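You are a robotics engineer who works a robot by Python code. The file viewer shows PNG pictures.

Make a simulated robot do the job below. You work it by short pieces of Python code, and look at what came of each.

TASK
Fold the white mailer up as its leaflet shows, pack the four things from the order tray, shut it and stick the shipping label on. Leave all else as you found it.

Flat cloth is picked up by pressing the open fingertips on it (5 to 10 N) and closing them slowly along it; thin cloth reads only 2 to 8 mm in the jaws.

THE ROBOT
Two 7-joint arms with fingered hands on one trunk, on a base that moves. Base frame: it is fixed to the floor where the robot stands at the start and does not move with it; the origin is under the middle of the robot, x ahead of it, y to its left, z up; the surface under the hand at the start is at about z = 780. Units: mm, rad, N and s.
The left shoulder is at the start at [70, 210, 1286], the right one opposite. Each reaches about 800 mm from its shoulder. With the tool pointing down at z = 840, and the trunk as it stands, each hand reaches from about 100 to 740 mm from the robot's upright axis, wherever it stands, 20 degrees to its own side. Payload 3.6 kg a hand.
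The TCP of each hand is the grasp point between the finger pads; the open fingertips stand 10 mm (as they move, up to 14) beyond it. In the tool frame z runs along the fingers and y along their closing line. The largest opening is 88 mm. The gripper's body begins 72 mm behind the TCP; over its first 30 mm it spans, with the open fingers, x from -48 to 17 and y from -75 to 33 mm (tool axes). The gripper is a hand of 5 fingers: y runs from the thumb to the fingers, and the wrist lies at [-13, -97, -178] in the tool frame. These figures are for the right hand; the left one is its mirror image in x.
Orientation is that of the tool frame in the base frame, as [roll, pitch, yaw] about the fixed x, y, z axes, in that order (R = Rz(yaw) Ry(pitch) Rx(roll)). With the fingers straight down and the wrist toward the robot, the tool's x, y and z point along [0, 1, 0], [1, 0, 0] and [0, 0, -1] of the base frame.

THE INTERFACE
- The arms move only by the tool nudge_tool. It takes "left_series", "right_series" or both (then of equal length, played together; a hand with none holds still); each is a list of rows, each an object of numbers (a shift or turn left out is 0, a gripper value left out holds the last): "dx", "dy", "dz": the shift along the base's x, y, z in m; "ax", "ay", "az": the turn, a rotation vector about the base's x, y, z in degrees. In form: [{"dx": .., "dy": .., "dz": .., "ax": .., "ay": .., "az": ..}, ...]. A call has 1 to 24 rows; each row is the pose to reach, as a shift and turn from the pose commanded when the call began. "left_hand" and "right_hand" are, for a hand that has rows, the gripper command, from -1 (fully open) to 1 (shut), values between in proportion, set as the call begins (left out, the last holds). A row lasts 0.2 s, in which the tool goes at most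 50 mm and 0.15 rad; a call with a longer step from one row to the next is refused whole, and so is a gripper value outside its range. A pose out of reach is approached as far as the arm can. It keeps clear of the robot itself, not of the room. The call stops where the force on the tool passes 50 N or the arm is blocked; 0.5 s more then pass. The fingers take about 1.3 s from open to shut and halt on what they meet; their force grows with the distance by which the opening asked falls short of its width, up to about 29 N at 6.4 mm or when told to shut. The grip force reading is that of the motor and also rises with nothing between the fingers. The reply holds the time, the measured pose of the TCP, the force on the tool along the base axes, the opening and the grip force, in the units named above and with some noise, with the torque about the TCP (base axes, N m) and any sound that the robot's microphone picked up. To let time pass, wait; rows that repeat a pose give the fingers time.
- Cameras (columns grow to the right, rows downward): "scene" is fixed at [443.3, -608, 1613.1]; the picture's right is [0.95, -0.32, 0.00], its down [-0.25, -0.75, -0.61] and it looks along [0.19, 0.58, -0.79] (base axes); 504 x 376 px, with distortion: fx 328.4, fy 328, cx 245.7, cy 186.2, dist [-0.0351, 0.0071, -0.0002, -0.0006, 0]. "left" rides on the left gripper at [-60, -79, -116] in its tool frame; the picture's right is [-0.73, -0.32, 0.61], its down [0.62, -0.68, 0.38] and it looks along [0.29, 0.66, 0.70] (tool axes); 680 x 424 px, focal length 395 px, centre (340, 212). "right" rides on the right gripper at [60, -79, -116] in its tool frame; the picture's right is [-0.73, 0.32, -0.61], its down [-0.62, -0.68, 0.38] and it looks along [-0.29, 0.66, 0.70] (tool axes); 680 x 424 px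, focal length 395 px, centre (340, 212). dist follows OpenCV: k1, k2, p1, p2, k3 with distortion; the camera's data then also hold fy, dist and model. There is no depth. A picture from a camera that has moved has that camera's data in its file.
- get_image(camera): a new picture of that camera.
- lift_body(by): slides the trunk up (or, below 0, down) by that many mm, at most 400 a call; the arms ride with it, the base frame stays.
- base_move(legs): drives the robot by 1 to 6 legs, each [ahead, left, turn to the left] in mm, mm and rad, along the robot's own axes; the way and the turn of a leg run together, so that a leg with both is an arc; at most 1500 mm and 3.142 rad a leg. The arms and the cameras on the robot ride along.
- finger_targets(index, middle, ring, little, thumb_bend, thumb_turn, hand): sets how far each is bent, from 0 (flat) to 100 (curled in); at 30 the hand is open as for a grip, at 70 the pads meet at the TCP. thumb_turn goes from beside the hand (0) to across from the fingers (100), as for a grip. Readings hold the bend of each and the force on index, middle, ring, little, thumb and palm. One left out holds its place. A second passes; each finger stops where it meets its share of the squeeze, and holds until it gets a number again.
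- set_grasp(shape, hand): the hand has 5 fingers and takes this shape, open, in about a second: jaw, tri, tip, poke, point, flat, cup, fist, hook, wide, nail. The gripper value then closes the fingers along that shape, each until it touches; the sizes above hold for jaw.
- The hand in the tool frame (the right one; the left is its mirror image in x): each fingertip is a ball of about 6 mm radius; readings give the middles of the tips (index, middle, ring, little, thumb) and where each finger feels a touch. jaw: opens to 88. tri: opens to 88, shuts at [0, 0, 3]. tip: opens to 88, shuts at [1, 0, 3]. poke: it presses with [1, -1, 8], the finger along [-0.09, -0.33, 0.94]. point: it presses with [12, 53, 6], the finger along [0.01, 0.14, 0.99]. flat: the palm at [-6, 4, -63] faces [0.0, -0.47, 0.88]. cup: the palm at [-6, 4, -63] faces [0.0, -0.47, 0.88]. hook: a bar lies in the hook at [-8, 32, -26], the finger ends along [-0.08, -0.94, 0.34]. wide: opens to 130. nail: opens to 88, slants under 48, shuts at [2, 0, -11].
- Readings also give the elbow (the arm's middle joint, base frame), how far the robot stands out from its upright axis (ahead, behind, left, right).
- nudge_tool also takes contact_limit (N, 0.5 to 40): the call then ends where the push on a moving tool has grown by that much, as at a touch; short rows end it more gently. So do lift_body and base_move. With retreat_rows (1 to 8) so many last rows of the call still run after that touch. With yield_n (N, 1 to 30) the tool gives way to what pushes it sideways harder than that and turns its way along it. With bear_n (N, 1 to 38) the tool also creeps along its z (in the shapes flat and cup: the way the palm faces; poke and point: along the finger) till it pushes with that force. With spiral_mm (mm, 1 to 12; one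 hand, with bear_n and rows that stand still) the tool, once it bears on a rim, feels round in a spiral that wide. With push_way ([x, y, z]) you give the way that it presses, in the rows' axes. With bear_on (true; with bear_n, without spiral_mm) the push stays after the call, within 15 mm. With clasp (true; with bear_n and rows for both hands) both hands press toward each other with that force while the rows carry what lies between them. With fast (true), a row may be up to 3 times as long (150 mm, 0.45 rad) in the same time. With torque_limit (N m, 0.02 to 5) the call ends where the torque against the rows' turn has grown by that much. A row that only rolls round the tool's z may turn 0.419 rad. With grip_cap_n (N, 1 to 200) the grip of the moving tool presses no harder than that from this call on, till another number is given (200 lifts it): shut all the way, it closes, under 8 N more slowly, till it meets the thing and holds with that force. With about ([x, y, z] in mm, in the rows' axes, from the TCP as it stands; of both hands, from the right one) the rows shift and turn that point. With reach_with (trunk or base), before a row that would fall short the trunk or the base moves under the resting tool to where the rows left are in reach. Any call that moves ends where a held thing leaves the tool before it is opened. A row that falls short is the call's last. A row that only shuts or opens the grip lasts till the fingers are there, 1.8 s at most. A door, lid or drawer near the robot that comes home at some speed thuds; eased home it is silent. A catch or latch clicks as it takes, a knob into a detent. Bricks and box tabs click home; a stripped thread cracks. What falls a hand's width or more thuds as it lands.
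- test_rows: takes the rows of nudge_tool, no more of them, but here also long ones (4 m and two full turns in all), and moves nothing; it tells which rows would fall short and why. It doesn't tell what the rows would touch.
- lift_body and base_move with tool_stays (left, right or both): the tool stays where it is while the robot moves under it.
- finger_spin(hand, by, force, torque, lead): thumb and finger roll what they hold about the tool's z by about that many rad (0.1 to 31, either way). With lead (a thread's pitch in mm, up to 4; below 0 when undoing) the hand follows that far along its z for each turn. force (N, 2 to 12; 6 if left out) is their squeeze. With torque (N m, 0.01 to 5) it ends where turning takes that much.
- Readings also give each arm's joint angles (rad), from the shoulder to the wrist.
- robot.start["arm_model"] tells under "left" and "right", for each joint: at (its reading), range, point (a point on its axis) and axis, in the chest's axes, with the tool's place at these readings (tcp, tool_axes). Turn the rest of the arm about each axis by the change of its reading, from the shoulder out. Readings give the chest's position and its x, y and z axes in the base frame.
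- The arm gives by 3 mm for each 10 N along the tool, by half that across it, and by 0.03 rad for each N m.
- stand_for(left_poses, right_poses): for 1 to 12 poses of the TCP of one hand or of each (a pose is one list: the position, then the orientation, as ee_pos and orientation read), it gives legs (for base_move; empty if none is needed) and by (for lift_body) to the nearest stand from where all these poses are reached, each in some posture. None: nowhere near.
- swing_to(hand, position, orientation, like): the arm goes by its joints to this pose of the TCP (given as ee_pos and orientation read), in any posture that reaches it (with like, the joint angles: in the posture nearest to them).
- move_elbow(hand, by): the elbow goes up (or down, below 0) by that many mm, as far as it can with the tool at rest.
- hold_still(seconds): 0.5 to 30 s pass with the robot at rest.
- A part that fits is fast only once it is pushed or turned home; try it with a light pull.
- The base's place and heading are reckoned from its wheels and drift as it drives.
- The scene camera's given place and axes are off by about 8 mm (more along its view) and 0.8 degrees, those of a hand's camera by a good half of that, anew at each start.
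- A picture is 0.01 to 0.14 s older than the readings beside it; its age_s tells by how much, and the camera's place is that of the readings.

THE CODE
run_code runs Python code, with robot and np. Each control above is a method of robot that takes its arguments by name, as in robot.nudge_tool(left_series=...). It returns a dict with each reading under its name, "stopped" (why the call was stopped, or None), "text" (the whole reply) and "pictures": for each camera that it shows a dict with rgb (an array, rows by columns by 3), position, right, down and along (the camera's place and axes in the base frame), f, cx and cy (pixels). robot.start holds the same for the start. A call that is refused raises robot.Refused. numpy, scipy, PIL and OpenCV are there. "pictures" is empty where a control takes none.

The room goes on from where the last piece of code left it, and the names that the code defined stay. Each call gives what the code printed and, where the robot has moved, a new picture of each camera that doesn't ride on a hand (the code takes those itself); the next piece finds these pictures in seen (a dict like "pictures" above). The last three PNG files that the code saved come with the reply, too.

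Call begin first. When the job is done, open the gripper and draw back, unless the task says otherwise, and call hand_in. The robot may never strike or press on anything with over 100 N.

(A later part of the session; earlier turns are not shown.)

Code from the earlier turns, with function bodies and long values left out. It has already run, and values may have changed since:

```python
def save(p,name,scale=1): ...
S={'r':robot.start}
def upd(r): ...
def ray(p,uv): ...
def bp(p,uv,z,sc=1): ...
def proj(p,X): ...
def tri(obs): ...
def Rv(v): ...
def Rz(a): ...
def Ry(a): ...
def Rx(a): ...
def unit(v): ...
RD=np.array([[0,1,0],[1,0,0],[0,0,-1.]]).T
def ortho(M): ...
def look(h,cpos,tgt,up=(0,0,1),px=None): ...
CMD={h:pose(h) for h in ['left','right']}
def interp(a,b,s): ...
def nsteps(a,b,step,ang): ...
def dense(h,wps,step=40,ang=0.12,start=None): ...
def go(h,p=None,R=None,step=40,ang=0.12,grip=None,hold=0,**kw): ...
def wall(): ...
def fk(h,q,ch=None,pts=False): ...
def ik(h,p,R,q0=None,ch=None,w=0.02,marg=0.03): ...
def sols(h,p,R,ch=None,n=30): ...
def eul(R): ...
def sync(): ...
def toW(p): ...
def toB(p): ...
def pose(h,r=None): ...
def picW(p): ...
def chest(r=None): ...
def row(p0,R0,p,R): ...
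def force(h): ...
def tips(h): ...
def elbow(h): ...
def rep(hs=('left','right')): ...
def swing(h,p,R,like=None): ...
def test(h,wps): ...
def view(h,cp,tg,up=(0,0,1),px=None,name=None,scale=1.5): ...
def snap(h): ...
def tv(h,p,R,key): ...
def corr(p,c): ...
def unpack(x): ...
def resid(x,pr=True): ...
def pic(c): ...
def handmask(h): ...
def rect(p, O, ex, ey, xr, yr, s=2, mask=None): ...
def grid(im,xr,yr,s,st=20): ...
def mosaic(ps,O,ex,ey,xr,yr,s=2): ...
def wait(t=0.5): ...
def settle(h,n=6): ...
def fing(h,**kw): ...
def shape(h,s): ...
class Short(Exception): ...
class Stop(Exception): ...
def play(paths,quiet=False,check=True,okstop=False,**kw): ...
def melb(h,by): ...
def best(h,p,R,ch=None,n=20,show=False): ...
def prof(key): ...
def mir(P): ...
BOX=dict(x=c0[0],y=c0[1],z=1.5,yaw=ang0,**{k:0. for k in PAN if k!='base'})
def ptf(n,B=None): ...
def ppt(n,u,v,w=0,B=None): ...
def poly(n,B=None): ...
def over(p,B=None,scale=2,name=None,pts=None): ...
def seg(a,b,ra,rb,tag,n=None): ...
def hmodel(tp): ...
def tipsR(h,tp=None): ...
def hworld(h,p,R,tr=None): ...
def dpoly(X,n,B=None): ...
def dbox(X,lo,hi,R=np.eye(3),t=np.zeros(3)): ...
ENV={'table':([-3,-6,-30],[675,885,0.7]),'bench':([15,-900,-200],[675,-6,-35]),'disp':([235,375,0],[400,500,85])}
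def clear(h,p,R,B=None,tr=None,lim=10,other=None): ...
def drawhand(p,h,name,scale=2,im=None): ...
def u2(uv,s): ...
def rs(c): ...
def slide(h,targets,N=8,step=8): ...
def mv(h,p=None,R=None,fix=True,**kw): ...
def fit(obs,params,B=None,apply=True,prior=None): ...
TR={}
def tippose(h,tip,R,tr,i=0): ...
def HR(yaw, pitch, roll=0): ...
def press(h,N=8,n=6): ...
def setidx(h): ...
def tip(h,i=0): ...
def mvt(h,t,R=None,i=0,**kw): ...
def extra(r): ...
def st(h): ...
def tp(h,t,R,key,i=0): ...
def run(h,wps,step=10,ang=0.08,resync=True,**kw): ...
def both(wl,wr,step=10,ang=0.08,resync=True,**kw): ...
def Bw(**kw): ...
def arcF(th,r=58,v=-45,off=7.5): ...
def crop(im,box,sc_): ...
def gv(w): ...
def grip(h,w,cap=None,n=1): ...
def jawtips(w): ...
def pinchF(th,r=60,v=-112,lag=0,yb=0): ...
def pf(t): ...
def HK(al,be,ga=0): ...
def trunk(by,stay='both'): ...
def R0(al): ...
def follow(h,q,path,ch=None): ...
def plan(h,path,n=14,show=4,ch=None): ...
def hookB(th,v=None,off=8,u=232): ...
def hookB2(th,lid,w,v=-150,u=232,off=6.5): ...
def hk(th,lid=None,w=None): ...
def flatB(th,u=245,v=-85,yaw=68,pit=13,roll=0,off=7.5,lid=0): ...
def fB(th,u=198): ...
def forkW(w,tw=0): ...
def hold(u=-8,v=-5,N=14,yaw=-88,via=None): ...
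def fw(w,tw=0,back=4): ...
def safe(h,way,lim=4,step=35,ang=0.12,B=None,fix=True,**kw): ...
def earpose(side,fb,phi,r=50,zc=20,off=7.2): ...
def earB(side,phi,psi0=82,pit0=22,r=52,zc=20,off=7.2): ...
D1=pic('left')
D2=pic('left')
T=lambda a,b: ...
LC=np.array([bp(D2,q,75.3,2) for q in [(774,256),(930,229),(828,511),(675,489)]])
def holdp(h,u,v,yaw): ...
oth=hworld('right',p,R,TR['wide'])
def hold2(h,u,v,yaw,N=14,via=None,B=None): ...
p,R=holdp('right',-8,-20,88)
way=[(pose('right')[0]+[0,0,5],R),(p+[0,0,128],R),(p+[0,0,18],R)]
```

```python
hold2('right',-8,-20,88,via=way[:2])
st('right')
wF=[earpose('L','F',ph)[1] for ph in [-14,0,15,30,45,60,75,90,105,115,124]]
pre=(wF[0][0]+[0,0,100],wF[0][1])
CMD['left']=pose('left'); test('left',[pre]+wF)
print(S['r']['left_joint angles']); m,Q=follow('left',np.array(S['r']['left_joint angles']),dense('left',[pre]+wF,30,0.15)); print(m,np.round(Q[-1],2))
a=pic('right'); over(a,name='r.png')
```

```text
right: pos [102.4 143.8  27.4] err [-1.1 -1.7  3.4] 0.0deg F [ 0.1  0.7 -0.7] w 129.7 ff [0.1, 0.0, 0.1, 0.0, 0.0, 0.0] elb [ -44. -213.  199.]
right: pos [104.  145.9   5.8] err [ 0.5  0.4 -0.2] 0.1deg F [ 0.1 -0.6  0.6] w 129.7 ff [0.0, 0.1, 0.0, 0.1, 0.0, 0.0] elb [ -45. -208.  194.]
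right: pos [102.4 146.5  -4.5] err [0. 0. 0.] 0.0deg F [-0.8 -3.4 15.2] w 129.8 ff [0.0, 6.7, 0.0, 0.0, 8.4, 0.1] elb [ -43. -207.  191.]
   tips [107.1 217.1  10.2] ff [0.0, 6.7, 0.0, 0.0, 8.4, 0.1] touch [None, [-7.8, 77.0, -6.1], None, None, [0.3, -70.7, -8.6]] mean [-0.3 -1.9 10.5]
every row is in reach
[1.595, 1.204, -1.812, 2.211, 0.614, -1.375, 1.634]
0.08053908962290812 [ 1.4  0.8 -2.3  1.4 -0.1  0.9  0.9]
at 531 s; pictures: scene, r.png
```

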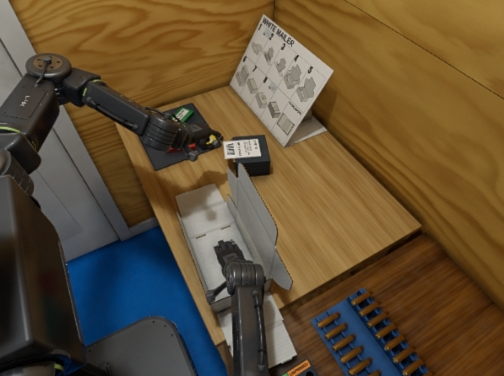

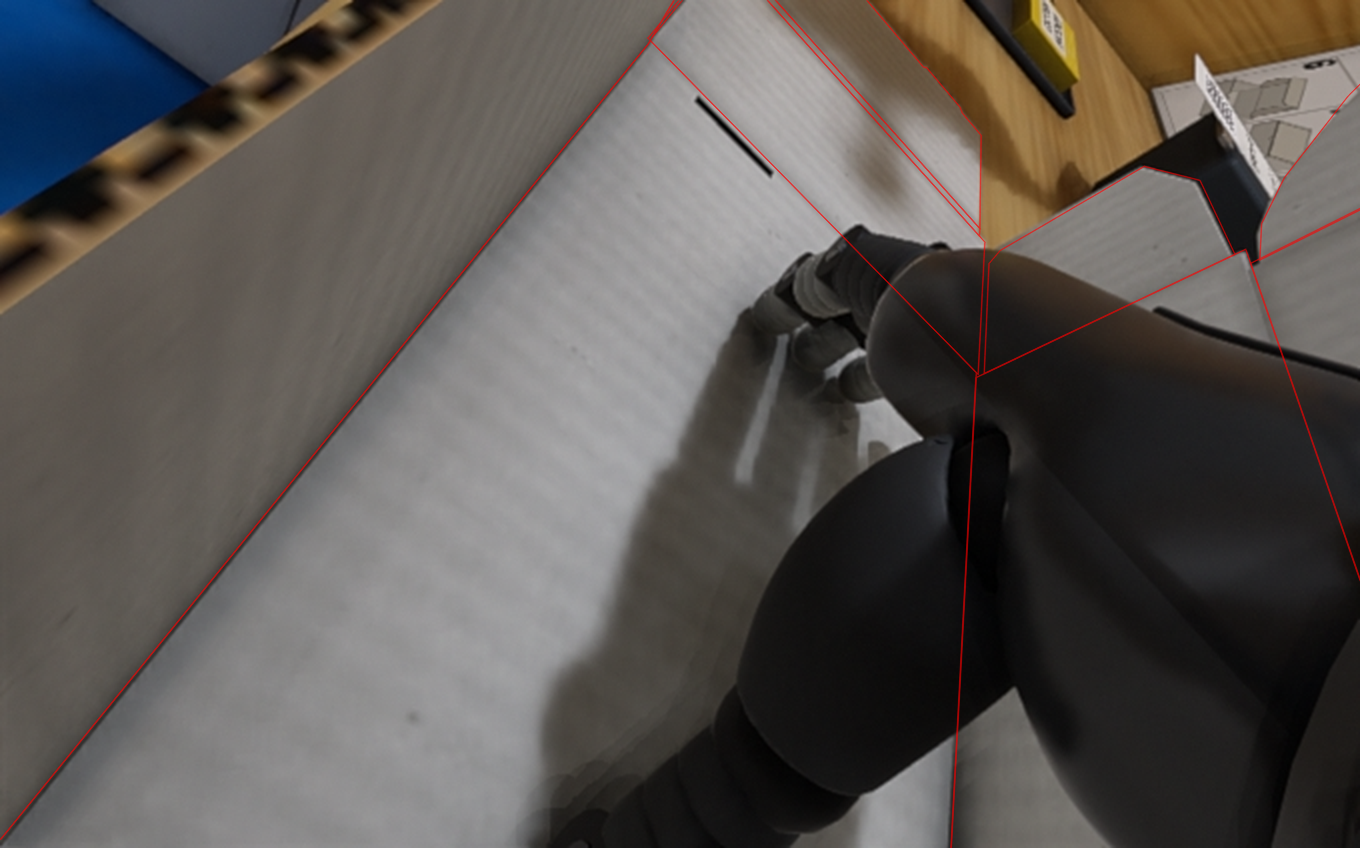

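```python
print([fk('left',q,pts=True)[2][3].round().tolist() if False else ik('left',*w,q)[3][3].round().tolist() for q,w in list(zip(Q,dense('left',[pre]+wF,30,0.15)))[::4]])
safe('left',[pre,wF[0]],lim=3)
st('left')
a=pic('left'); over(a,name='l.png')
```

```text
[[-128.0, 622.0, 380.0], [-238.0, 644.0, 376.0], [-256.0, 643.0, 411.0], [-210.0, 640.0, 349.0], [-139.0, 623.0, 349.0], [-47.0, 569.0, 346.0]]
left: pos [ 16.4 375.4  -0.9] err [ 1.6 -0.3 -0.6] 0.5deg F [ 0.5 -0.7  0.2] w 0.2 ff [0.0, 0.0, 0.0, 0.1, 0.0, 0.0] elb [-213.  637.  349.]
   tips [ 38.  329.8  18.4] ff [0.0, 0.0, 0.0, 0.1, 0.0, 0.0] touch None mean
at 537 s; pictures: scene, l.png
```

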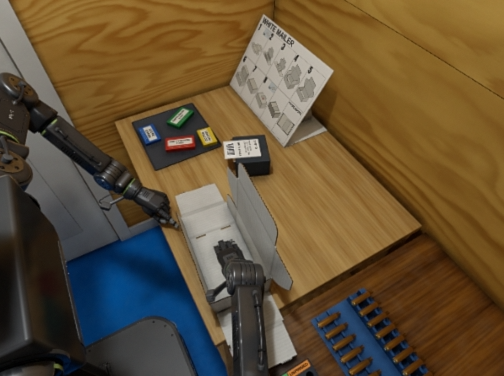

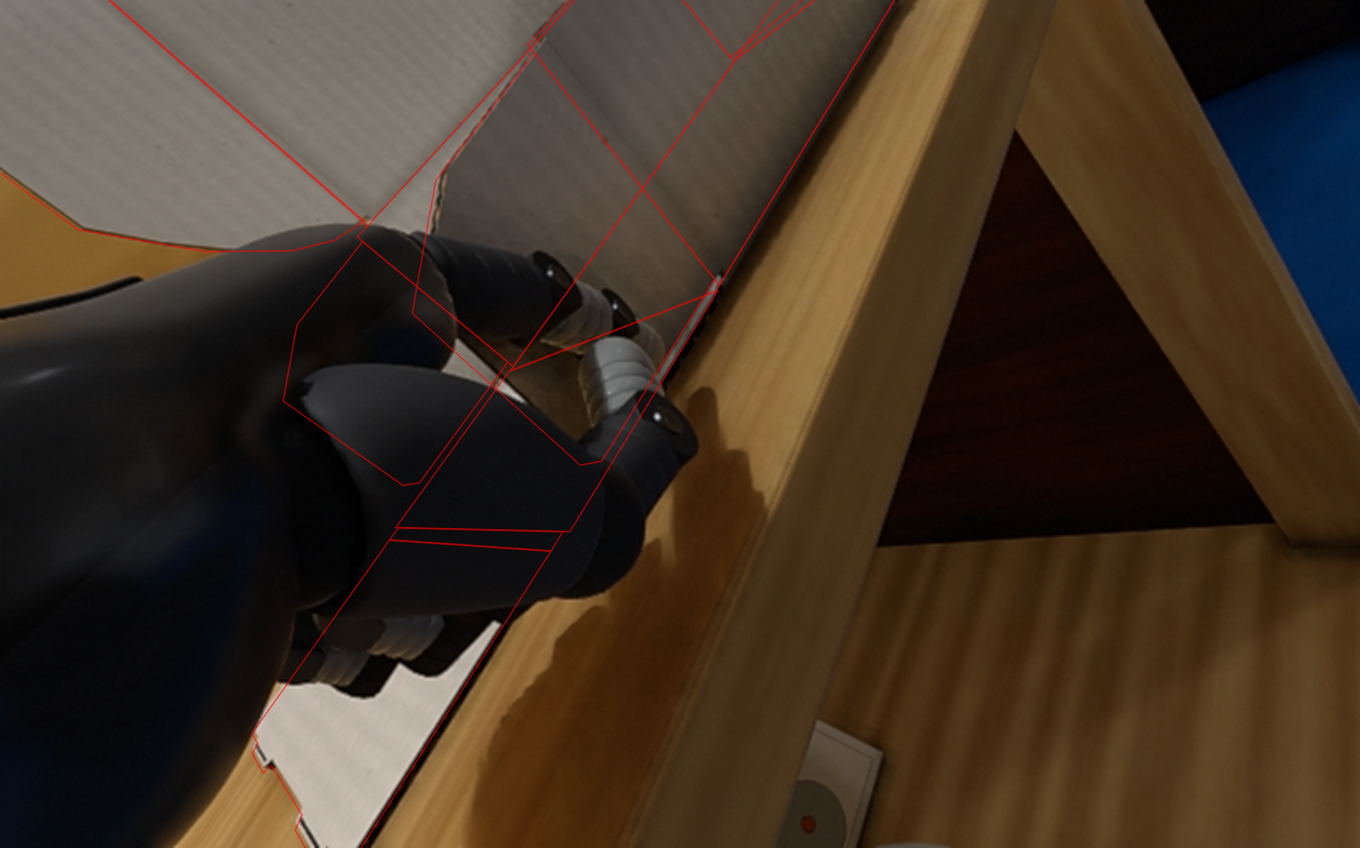

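```python
run('left',wF[1:5],step=9,ang=0.08); st('left')
run('left',wF[5:],step=9,ang=0.08); wait(2); st('left')
a=pic('right'); over(a,B=Bw(eFL=124),name='r.png'); a=pic('left'); over(a,B=Bw(eFL=124),name='l.png')
```

```text
left: pos [ 75.9 369.    7.4] err [-1.7  0.1  0.9] 0.6deg F [ 0.2  0.9 -0.8] w 80.5 ff [1.0, 0.0, 0.1, 0.1, 0.0, 0.0] elb [-156.  628.  337.]
   tips [ 82.8 319.5  27. ] ff [1.0, 0.0, 0.1, 0.1, 0.0, 0.0] touch [[-7.7, 58.4, 3.5], None, None, None, None] mean 
left: pos [116.2 300.9   8.7] err [0.4 0.4 0. ] 0.2deg F [0.4 1.6 0.7] w 80.5 ff [1.1, 0.0, 0.1, 0.0, 0.1, 0.0] elb [-44. 560. 316.]
   tips [ 93.8 256.   27.9] ff [0.7, 0.0, 0.0, 0.0, 0.0, 0.1] touch [[-15.4, 57.6, 3.9], None, None, None, None] mean [0.3 1.  0.2]
at 544 s; pictures: scene, r.png, l.png
```

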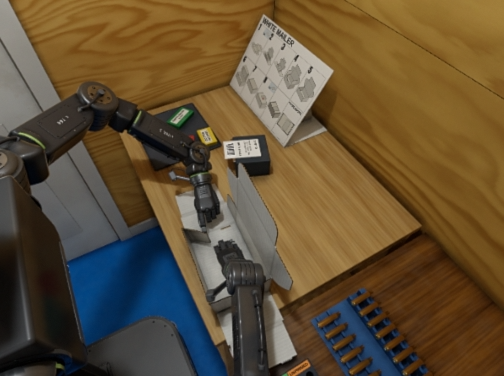

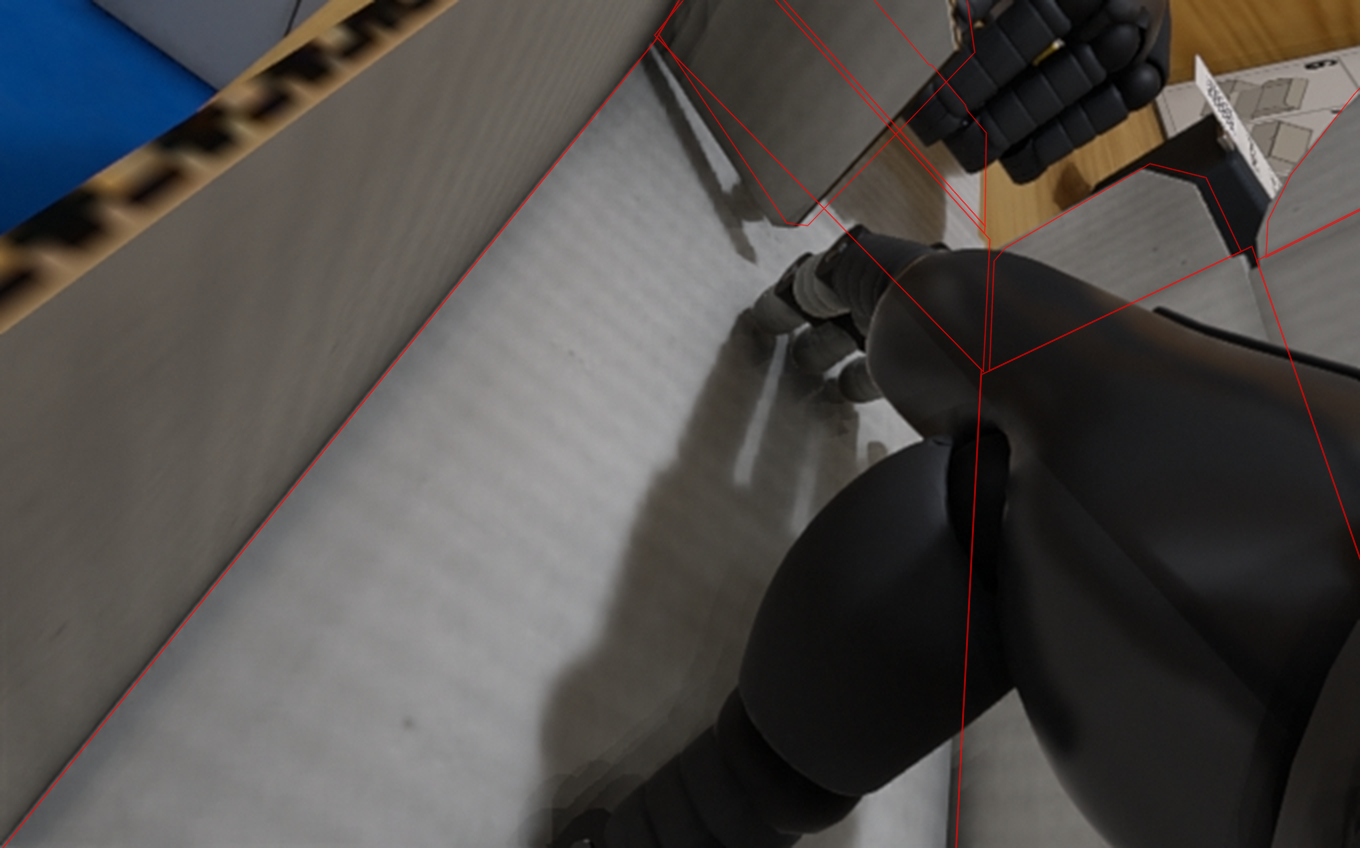

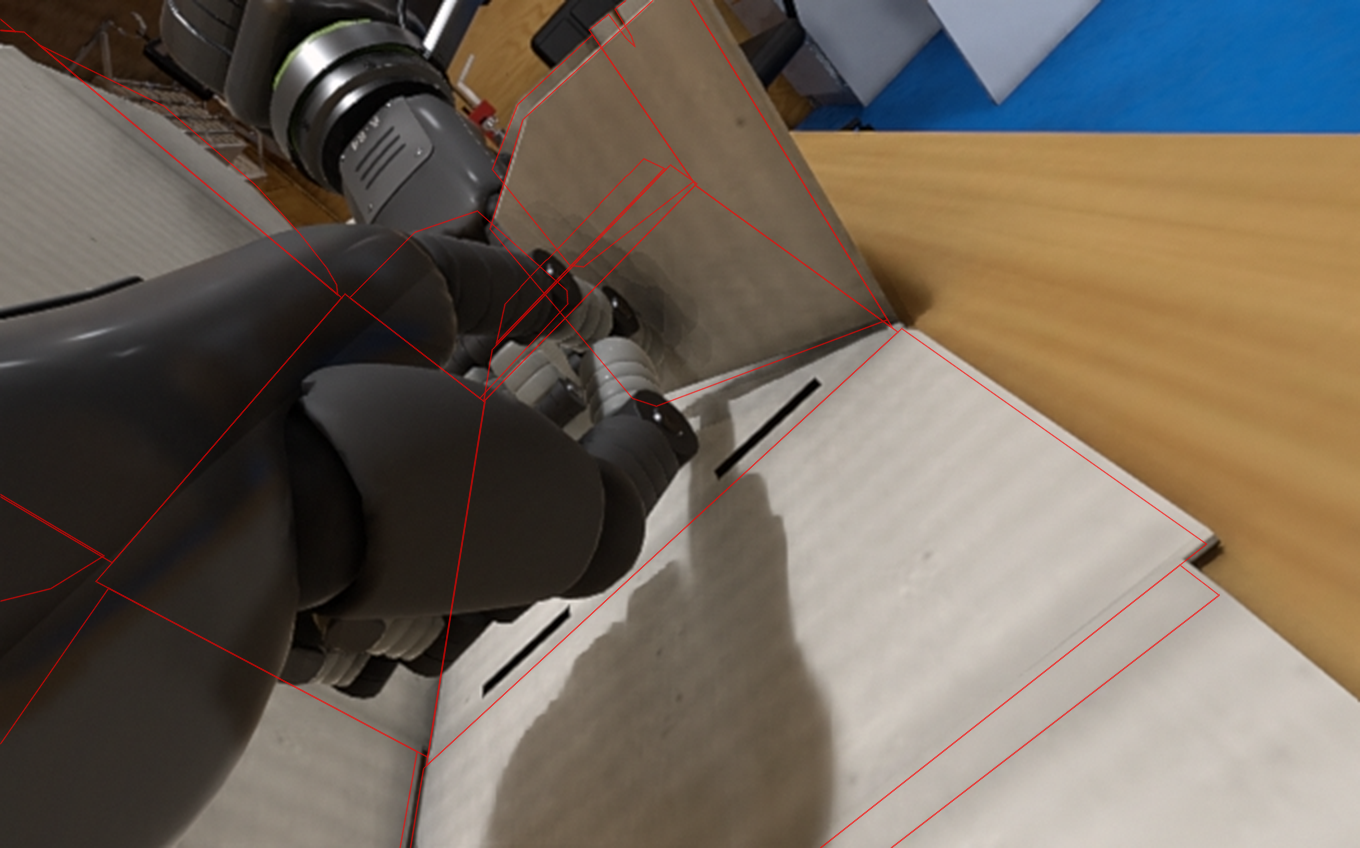

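```python
run('left',[earpose('L','F',ph)[1] for ph in [110,95,80,70]],step=9,ang=0.08); st('left')
a=pic('right'); over(a,B=Bw(eFL=90),name='r.png'); b=pic('left'); over(b,B=Bw(eFL=90),name='l.png')
```

```text
left: pos [ 98.  352.    8.5] err [-0.5  0.5 -0. ] 0.1deg F [-0.8  0.  -0.8] w 80.7 ff [0.0, 0.0, 0.0, 0.0, 0.1, 0.0] elb [-119.  610.  327.]
   tips [ 95.8 302.9  27.8] ff [0.0, 0.0, 0.0, 0.0, 0.1, 0.0] touch None mean
at 546 s; pictures: scene, r.png, l.png
```

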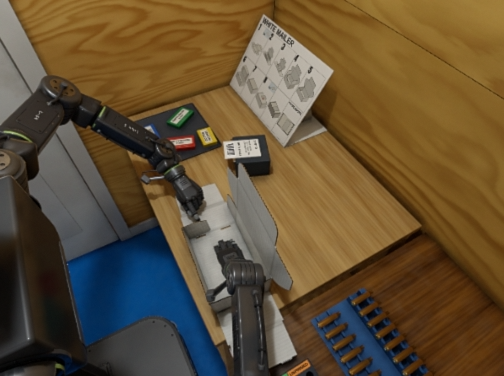

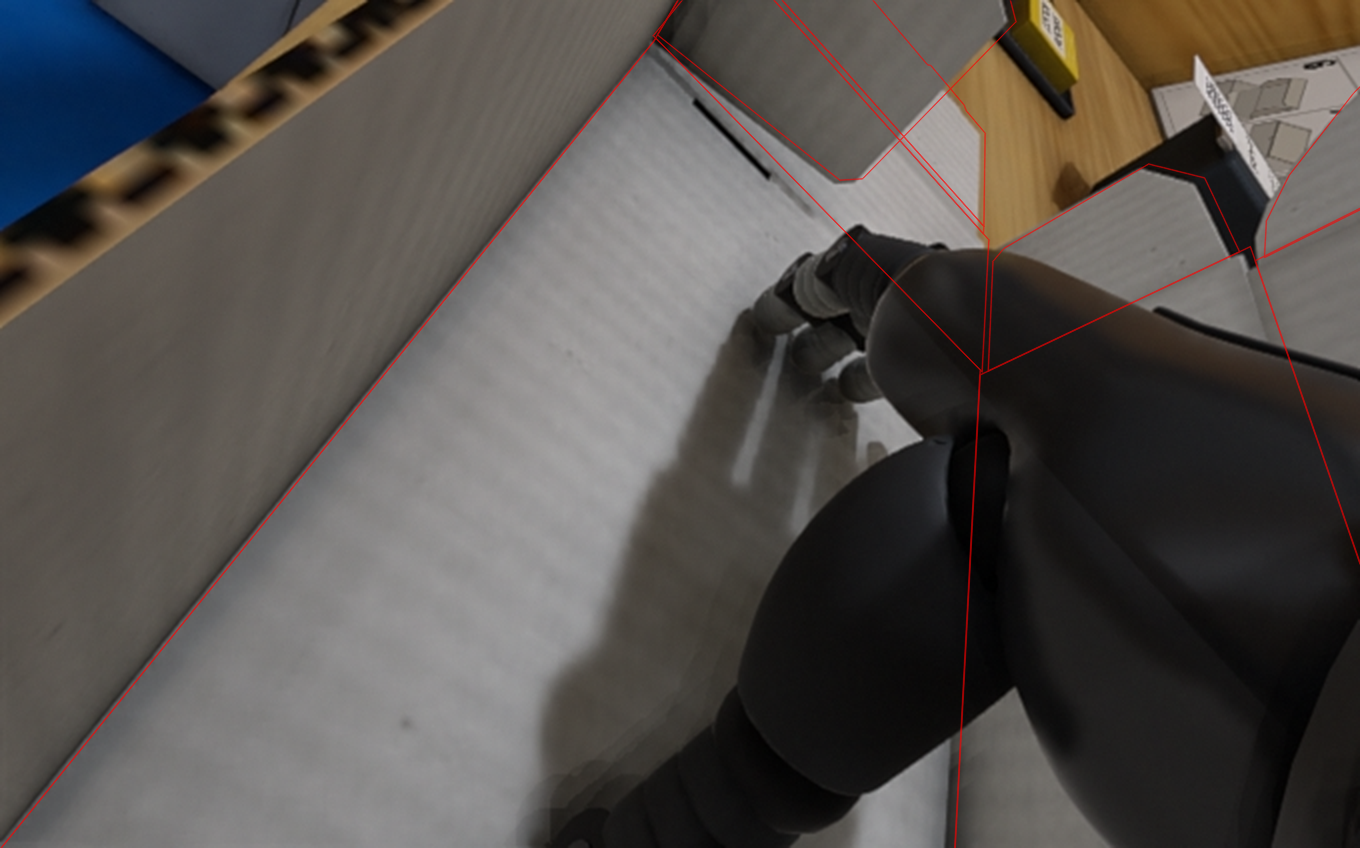

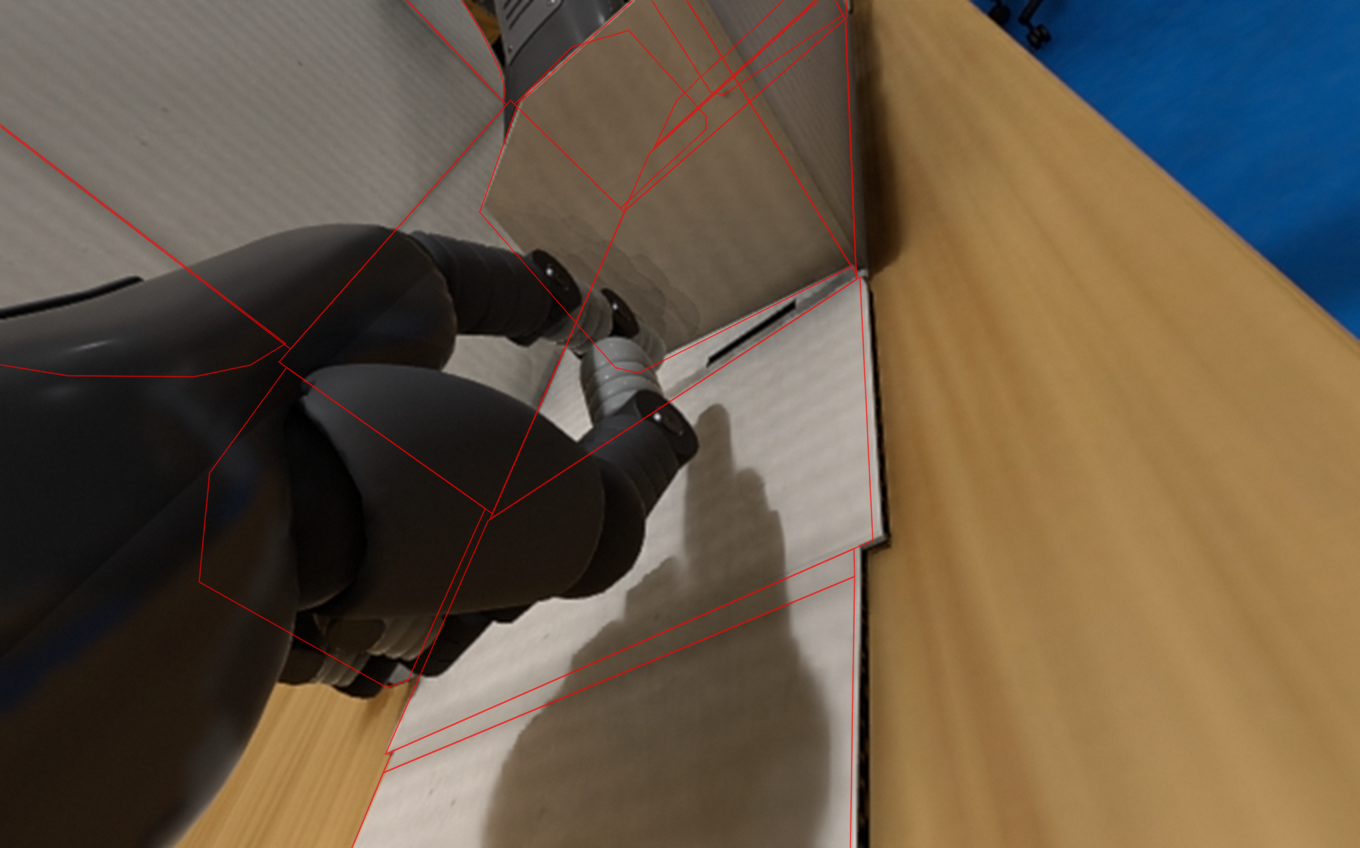

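```python
BOX['eFL']=90
def earB2(phi,psi0,pit0,roll0,r=54,zc=22,off=7.2):
    b=Bw(eBL=phi); t=ppt('eBL',71.5+zc,110+r,-off,b)
    psi=np.interp(phi,[0,40,90,130],[psi0,min(psi0,74),72,68]); pit=np.interp(phi,[0,90],[pit0,22]); ro=np.interp(phi,[0,70],[roll0,0])
    return tp('left',t,Rz(BOX['yaw'])@Ry(ro)@Rz(-psi)@Ry(-pit)@RD,'point')
res=[]
for psi0 in (66,72,78,84):
  for pit0 in (10,18,26,34):
    for roll0 in (-10,0,10):
      for r in (54,58):
        c=clear('left',*earB2(0,psi0,pit0,roll0,r,off=11.5),tr=TR['point'],lim=30)
        env=min([v[1] for k,v in c.items() if k in('label','disp')]+[30]); oth_=min([v[1] for k,v in c.items() if k not in('label','disp','eBL')]+[30])
        res.append((min(env-6,c['eBL'][1]*2,oth_),psi0,pit0,roll0,r,env,c['eBL'],oth_))
res.sort(key=lambda x:-x[0])
for x in res[:10]: print(x)
```

```text
(9.0, 66, 10, 10, 54, 26.2, ('indexT', 4.5), 16.4)
(9.0, 66, 10, 10, 58, 24.2, ('indexT', 4.5), 16.4)
(9.0, 72, 10, 10, 54, 19.2, ('indexT', 4.5), 16.4)
(9.0, 72, 10, 10, 58, 17.3, ('indexT', 4.5), 16.4)
(9.0, 78, 10, 10, 54, 15.5, ('indexT', 4.5), 16.4)
(9.0, 84, 10, 0, 58, 18.0, ('index2', 4.5), 16.4)
(8.8, 84, 10, 0, 54, 18.3, ('index1', 4.4), 16.4)
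(8.2, 66, 18, 10, 58, 16.5, ('index2', 4.1), 16.4)
(8.0, 66, 18, 10, 54, 18.5, ('index2', 4.0), 16.4)
(7.4, 78, 10, 10, 58, 13.4, ('indexT', 4.5), 16.4)
at 546 s; pictures: none, as the robot has not moved
```

```python
E=lambda ph,off=7.2,r=54: earB2(ph,70,10,10,r=r,off=off)
p0,R0_=pose('left')
eu=Rz(BOX['yaw'])[:,0]; ev=Rz(BOX['yaw'])[:,1]
s0=E(0,12); out=E(0,12,r=84)
mid=(out[0]-eu*45,out[1])
way=[(p0+ev*35+[0,0,4],R0_),mid,out,s0]
oth=hworld('right',*pose('right'))
CMD['left']=pose('left')
for w in dense('left',way,12): print(w[0].round(),clear('left',*w,lim=12,other=oth))
wB=[E(ph) for ph in [0,15,30,45,60,75,90,105,115,125]]
for ph,w in zip([0,15,30,45,60,75,90,105,115,125],wB): print(ph,clear('left',*w,B=Bw(eBL=ph),lim=8,other=oth))
test('left',way+wB)
```

```text
[ 99. 364.  10.] {}
[100. 375.  11.] {}
[102. 387.  12.] {}
[113. 390.  13.] {}
[124. 394.  14.] {}
[135. 397.  14.] {}
[147. 400.  15.] {}
[158. 404.  16.] {}
[169. 407.  16.] {}
[180. 406.  16.] {}
[192. 405.  16.] {}
[203. 404.  16.] {'eBL': ('indexT', 10.9)}
[214. 403.  16.] {'label': ('palm', 7.3)}
[213. 393.  16.] {'eBL': ('indexT', 6.6), 'label': ('palm', 11.8)}
[212. 383.  16.] {'eBL': ('indexT', 4.1)}
[211. 373.  16.] {'eBL': ('indexT', 4.1)}
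0 {'eBL': ('indexT', -0.7)}
15 {'eBL': ('indexT', -0.3)}
30 {'eBL': ('indexT', 0.1)}
45 {'eBL': ('indexT', 0.6)}
60 {'eBL': ('indexT', 1.0)}
75 {'eBL': ('indexT', 1.4)}
90 {'eBL': ('indexT', 1.7)}
105 {'eBL': ('indexT', 1.8)}
115 {'eBL': ('indexT', 1.9)}
125 {'eBL': ('indexT', 1.9)}
every row is in reach
at 546 s; pictures: scene
```

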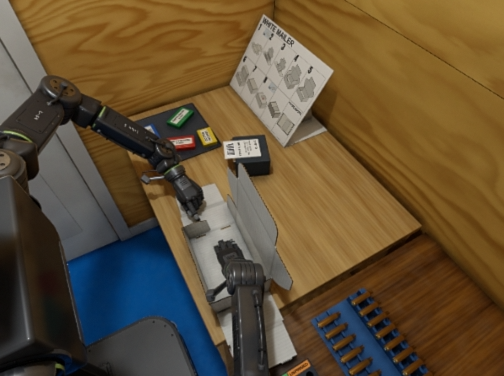

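```python
out=earB2(0,66,10,13,r=80,off=6); mid=(out[0]-eu*40,out[1]); s1=earB2(0,68,10,12,r=70,off=12)
way=[(p0+ev*35+[0,0,4],R0_),mid,out,s1,s0]
print([c for c in (clear('left',*w,lim=13) for w in dense('left',way,8)) if c])
safe('left',way[:2],lim=3); run('left',way[2:],step=8); st('left')
b=pic('left'); over(b,name='l.png')
```

```text
[{'eBL': ('indexT', 10.7)}, {'eBL': ('indexT', 7.2)}, {'eBL': ('indexT', 7.7), 'label': ('palm', 12.7)}, {'eBL': ('indexT', 5.0)}, {'eBL': ('indexT', 4.7)}, {'eBL': ('indexT', 4.1)}, {'eBL': ('indexT', 4.1)}]
left: pos [163.2 401.8  18.1] err [-0.5 -1.4  0.4] 0.3deg F [-0.4  0.3 -0.4] w 80.7 ff [0.1, 0.0, 0.0, 0.1, 0.1, 0.0] elb [-62. 580. 353.]
left: pos [209.6 374.   15.8] err [-1.3  1.2 -0.5] 0.3deg F [-0.3  0.2  0.2] w 80.7 ff [0.0, 0.0, 0.0, 0.0, 0.0, 0.0] elb [-24. 545. 339.]
   tips [211.8 321.8  23.5] ff [0.0, 0.0, 0.0, 0.0, 0.0, 0.0] touch None mean
at 552 s; pictures: scene, l.png
```

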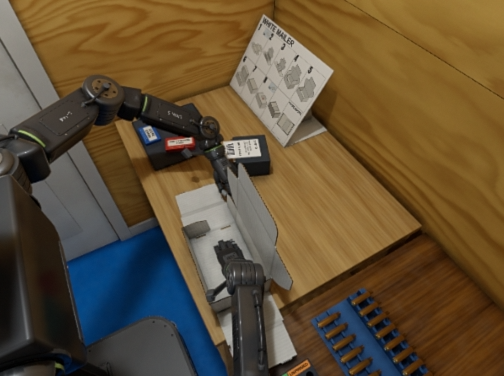

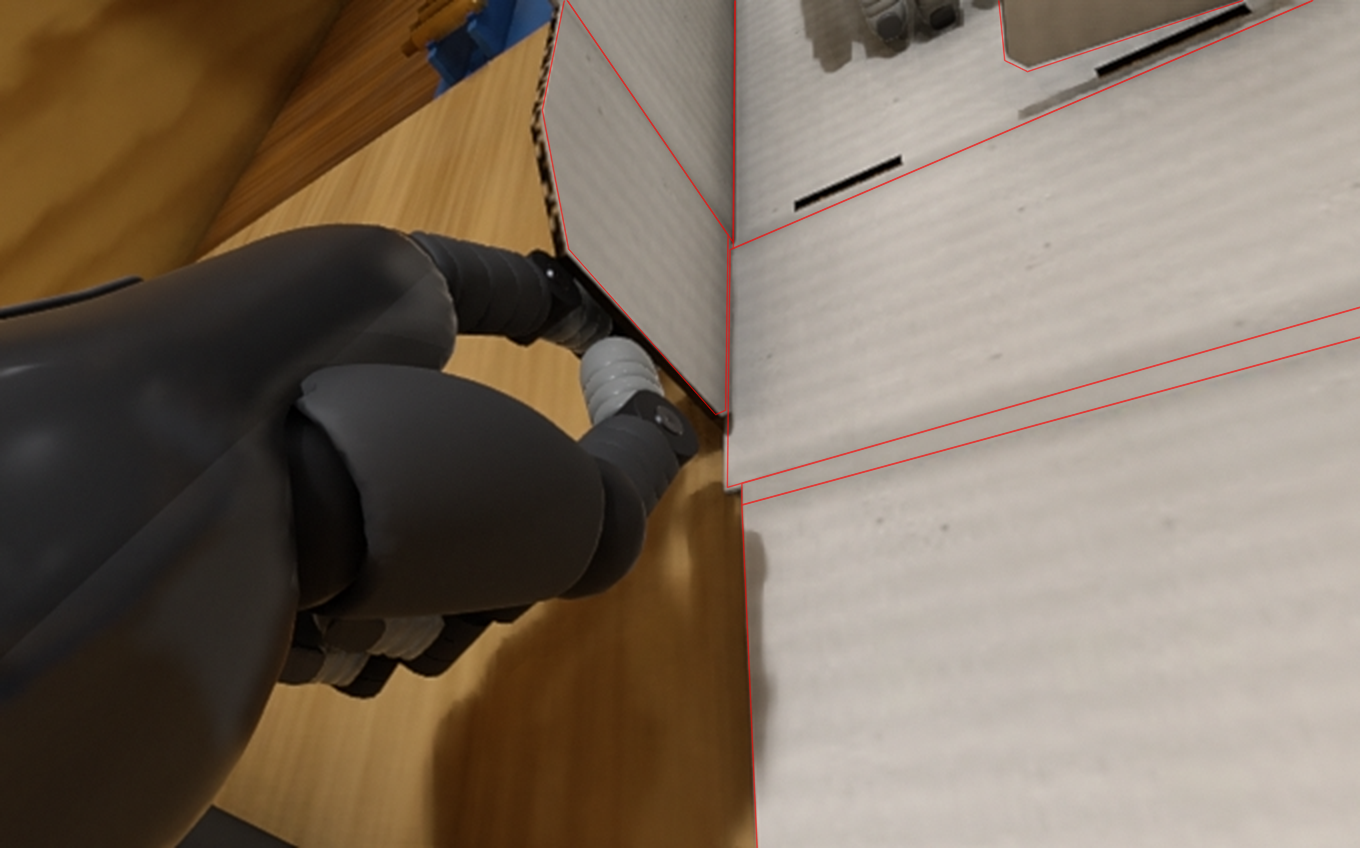

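```python
run('left',wB[:4],step=9); st('left')
run('left',wB[4:],step=9); wait(2); st('left')
a=pic('left'); over(a,B=Bw(eBL=125),name='l0.png')
run('left',[E(ph) for ph in [110,95,80,68]],step=9); st('left')
a=pic('right'); over(a,B=Bw(eBL=90),name='r.png'); b=pic('left'); over(b,B=Bw(eBL=90),name='l.png')
```

```text
left: pos [166.2 367.1  11.8] err [0.2 1.6 1. ] 0.5deg F [1.3 0.9 0.5] w 80.7 ff [1.1, 0.0, 0.0, 0.1, 0.0, 0.0] elb [-70. 586. 329.]
   tips [166.9 317.2  24.5] ff [1.1, 0.0, 0.0, 0.1, 0.0, 0.0] touch [[-15.9, 55.4, 5.6], None, None, None, None] mean 
left: pos [143.6 295.    5.2] err [-0.  -2.3 -0.2] 0.5deg F [ 0.9 -0.1  0.3] w 80.7 ff [1.1, 0.1, 0.0, 0.0, 0.0, 0.0] elb [-78. 585. 309.]
   tips [144.2 244.7  25. ] ff [0.9, 0.1, 0.0, 0.1, 0.1, 0.0] touch [[-8.7, 58.0, 3.6], None, None, None, None] mean [-0.2  1.2  0.1]
left: pos [150.6 349.7   7.4] err [-1.3 -0.2 -0.5] 0.3deg F [ 0.   0.2 -0.2] w 0.0 ff [0.1, 0.0, 0.1, 0.1, 0.0, 0.0] elb [-85. 592. 323.]
   tips [149.8 299.2  24. ] ff [0.1, 0.0, 0.1, 0.1, 0.0, 0.0] touch None mean
at 561 s; pictures: scene, l0.png, r.png, l.png
```

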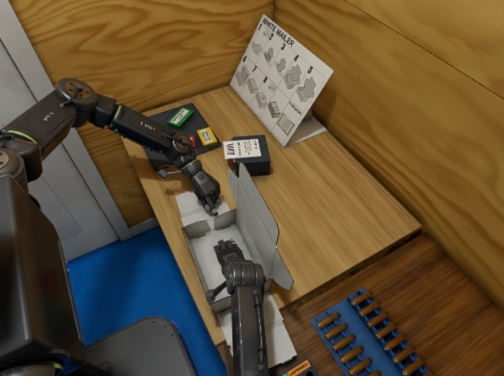

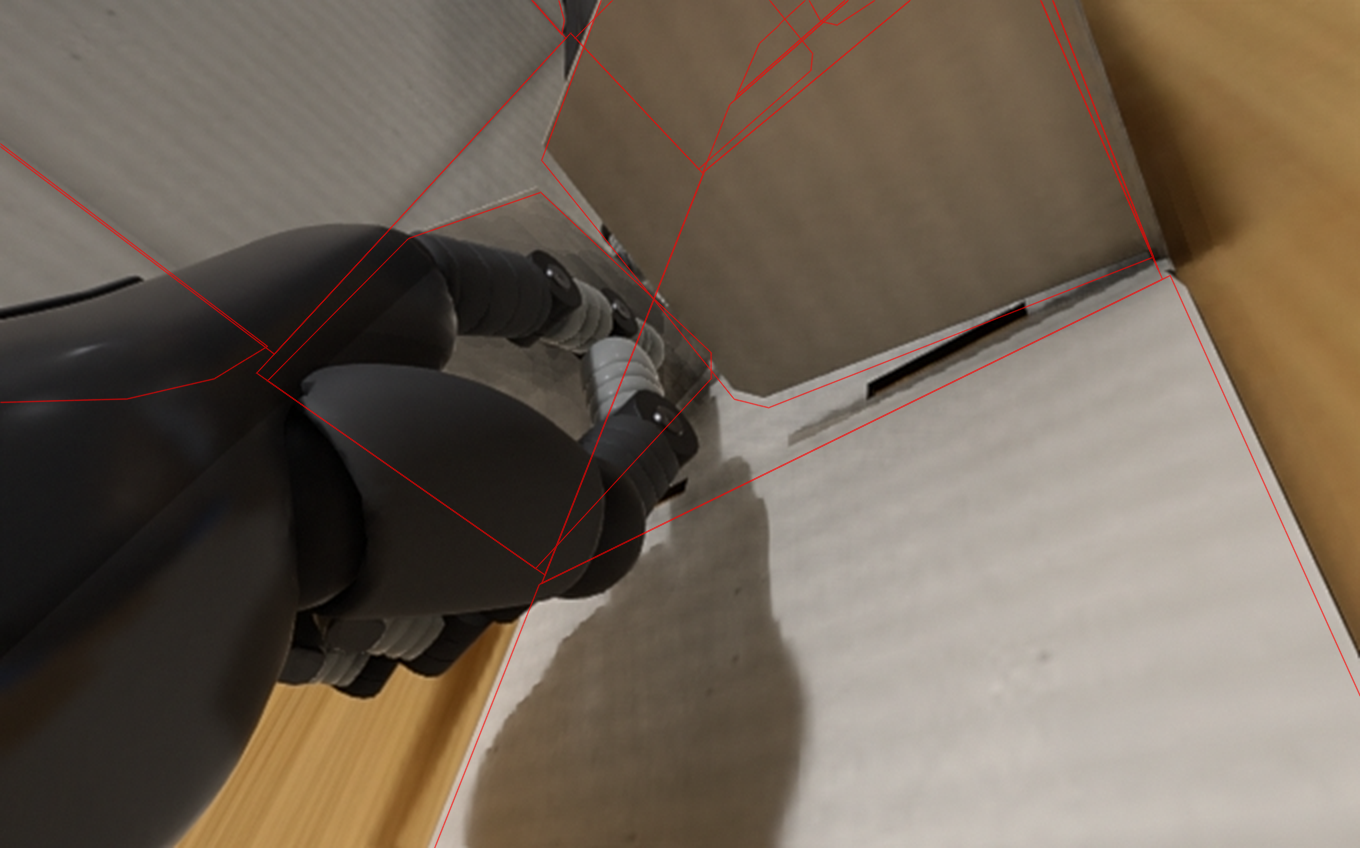

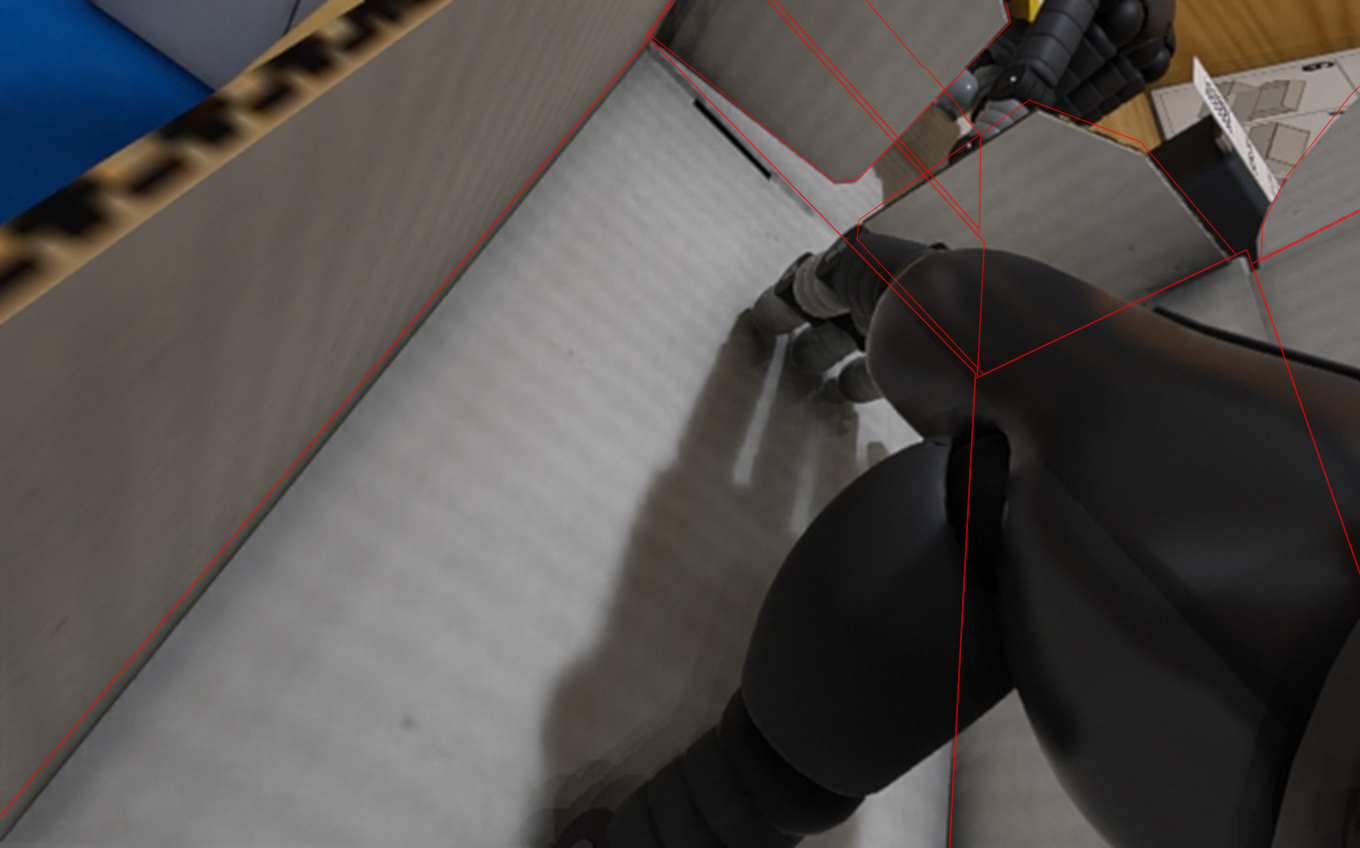

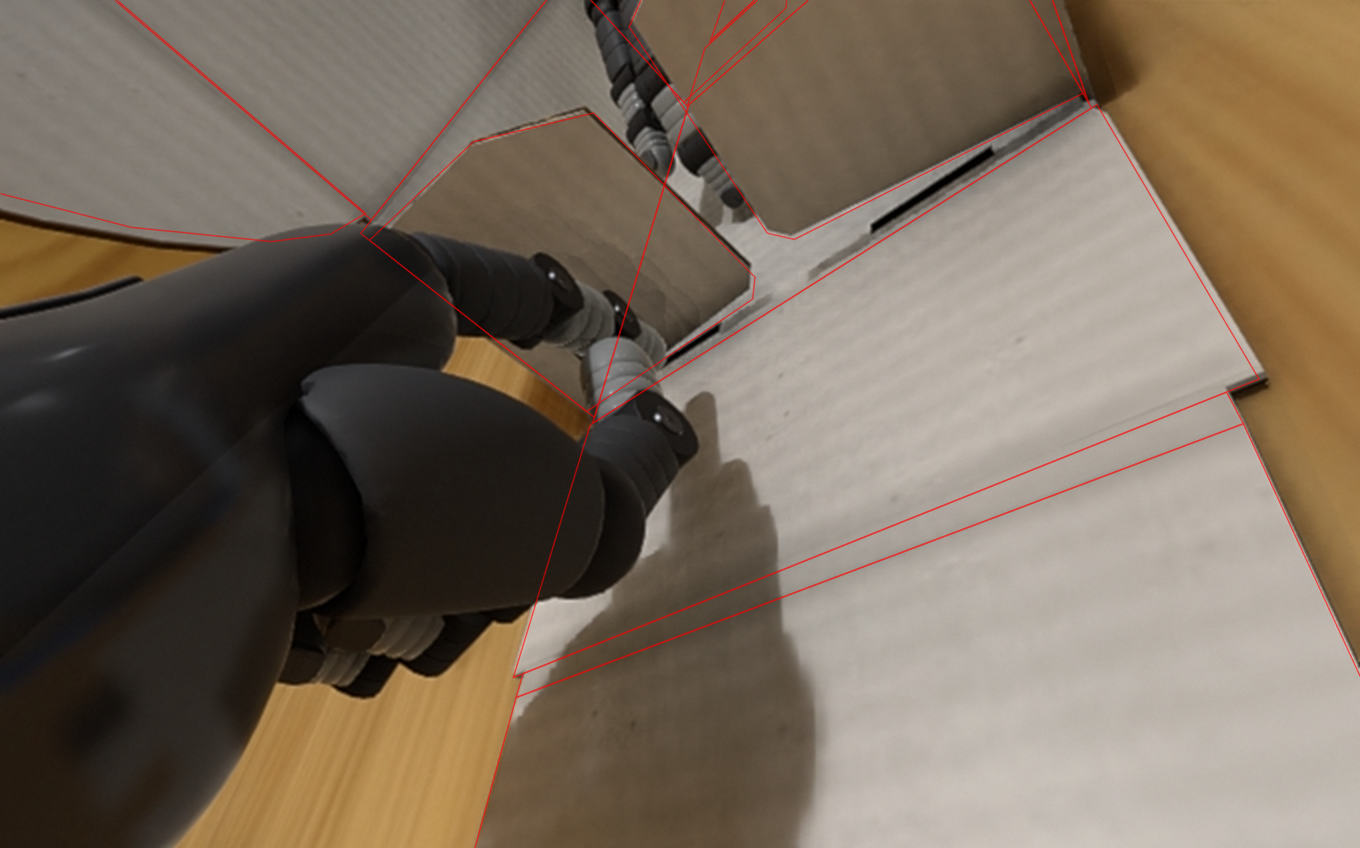

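```python
BOX['eBL']=92
def pushF(th,v=85,r=58,psi=35,pit=25):
    t=ppt('F',-71.5-r,v,-7.2,Bw(F=th)); return tp('left',t,Rz(BOX['yaw'])@Rz(-psi)@Ry(-pit)@RD,'point')
p0,R0_=pose('left')
w0=pushF(66)
way=[(p0+ev*25+[0,0,15],R0_),(np.r_[w0[0][0]+10,p0[1]+25,w0[0][2]],Rz(BOX['yaw'])@Rz(-50)@Ry(-25)@RD),(w0[0]-eu*8+ev*40,w0[1]),w0]
CMD['left']=pose('left')
print([c for c in (clear('left',*w,lim=8) for w in dense('left',way,8)) if c]); test('left',way+[pushF(t) for t in (80,90,95)])
```

```text
[]
every row is in reach
at 561 s; pictures: scene
```

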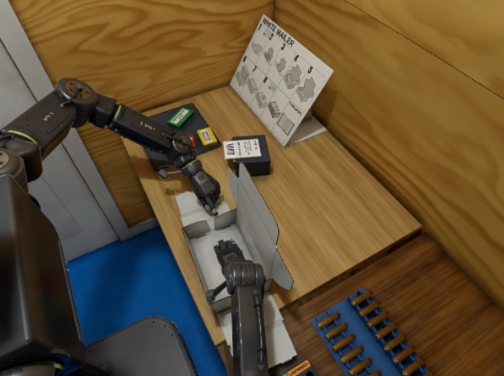

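```python
safe('left',way,lim=3)
for th in (80,85,89,92,95):
    play({'left':dense('left',[pushF(th)],3)}); r=wait(0.5)
    t=tip('left'); l=Rz(BOX['yaw']).T@(t-ppt('base',-71.5,0))
    print(th,'tip ang',round(np.degrees(np.arctan2(l[2],-l[0]))+np.degrees(np.arcsin(7/np.hypot(l[0],l[2]))),1),r['left_finger forces'],force('left'))
    if r['left_finger forces'][0]>4: break
b=pic('left'); over(b,B=Bw(F=92),name='l.png')
```

```text
left: pos [ -7.8 299.4  29.2] err [0. 0. 0.] 0.0deg F [ 0.7  1.3 -0.4] w 0.0 ff [0.0, 0.0, 0.1, 0.0, 0.0, 0.0] elb [-197.  632.  332.]
80 tip ang 79.4 [0.0, 0.0, 0.1, 0.0, 0.1, 0.0] [0.3 0.7 0. ]
85 tip ang 83.3 [0.3, 0.1, 0.1, 0.0, 0.0, 0.1] [-1.  -0.9  0.2]
89 tip ang 90.1 [0.9, 0.0, 0.2, 0.0, 0.1, 0.0] [-0.9  0.1 -0.3]
92 tip ang 92.7 [2.6, 0.1, 0.0, 0.1, 0.0, 0.1] [-2.2  0.4 -0.4]
95 tip ang 92.4 [5.2, 0.0, 0.0, 0.0, 0.0, 0.1] [-4.4  2.1  1.2]
at 572 s; pictures: scene, l.png
```

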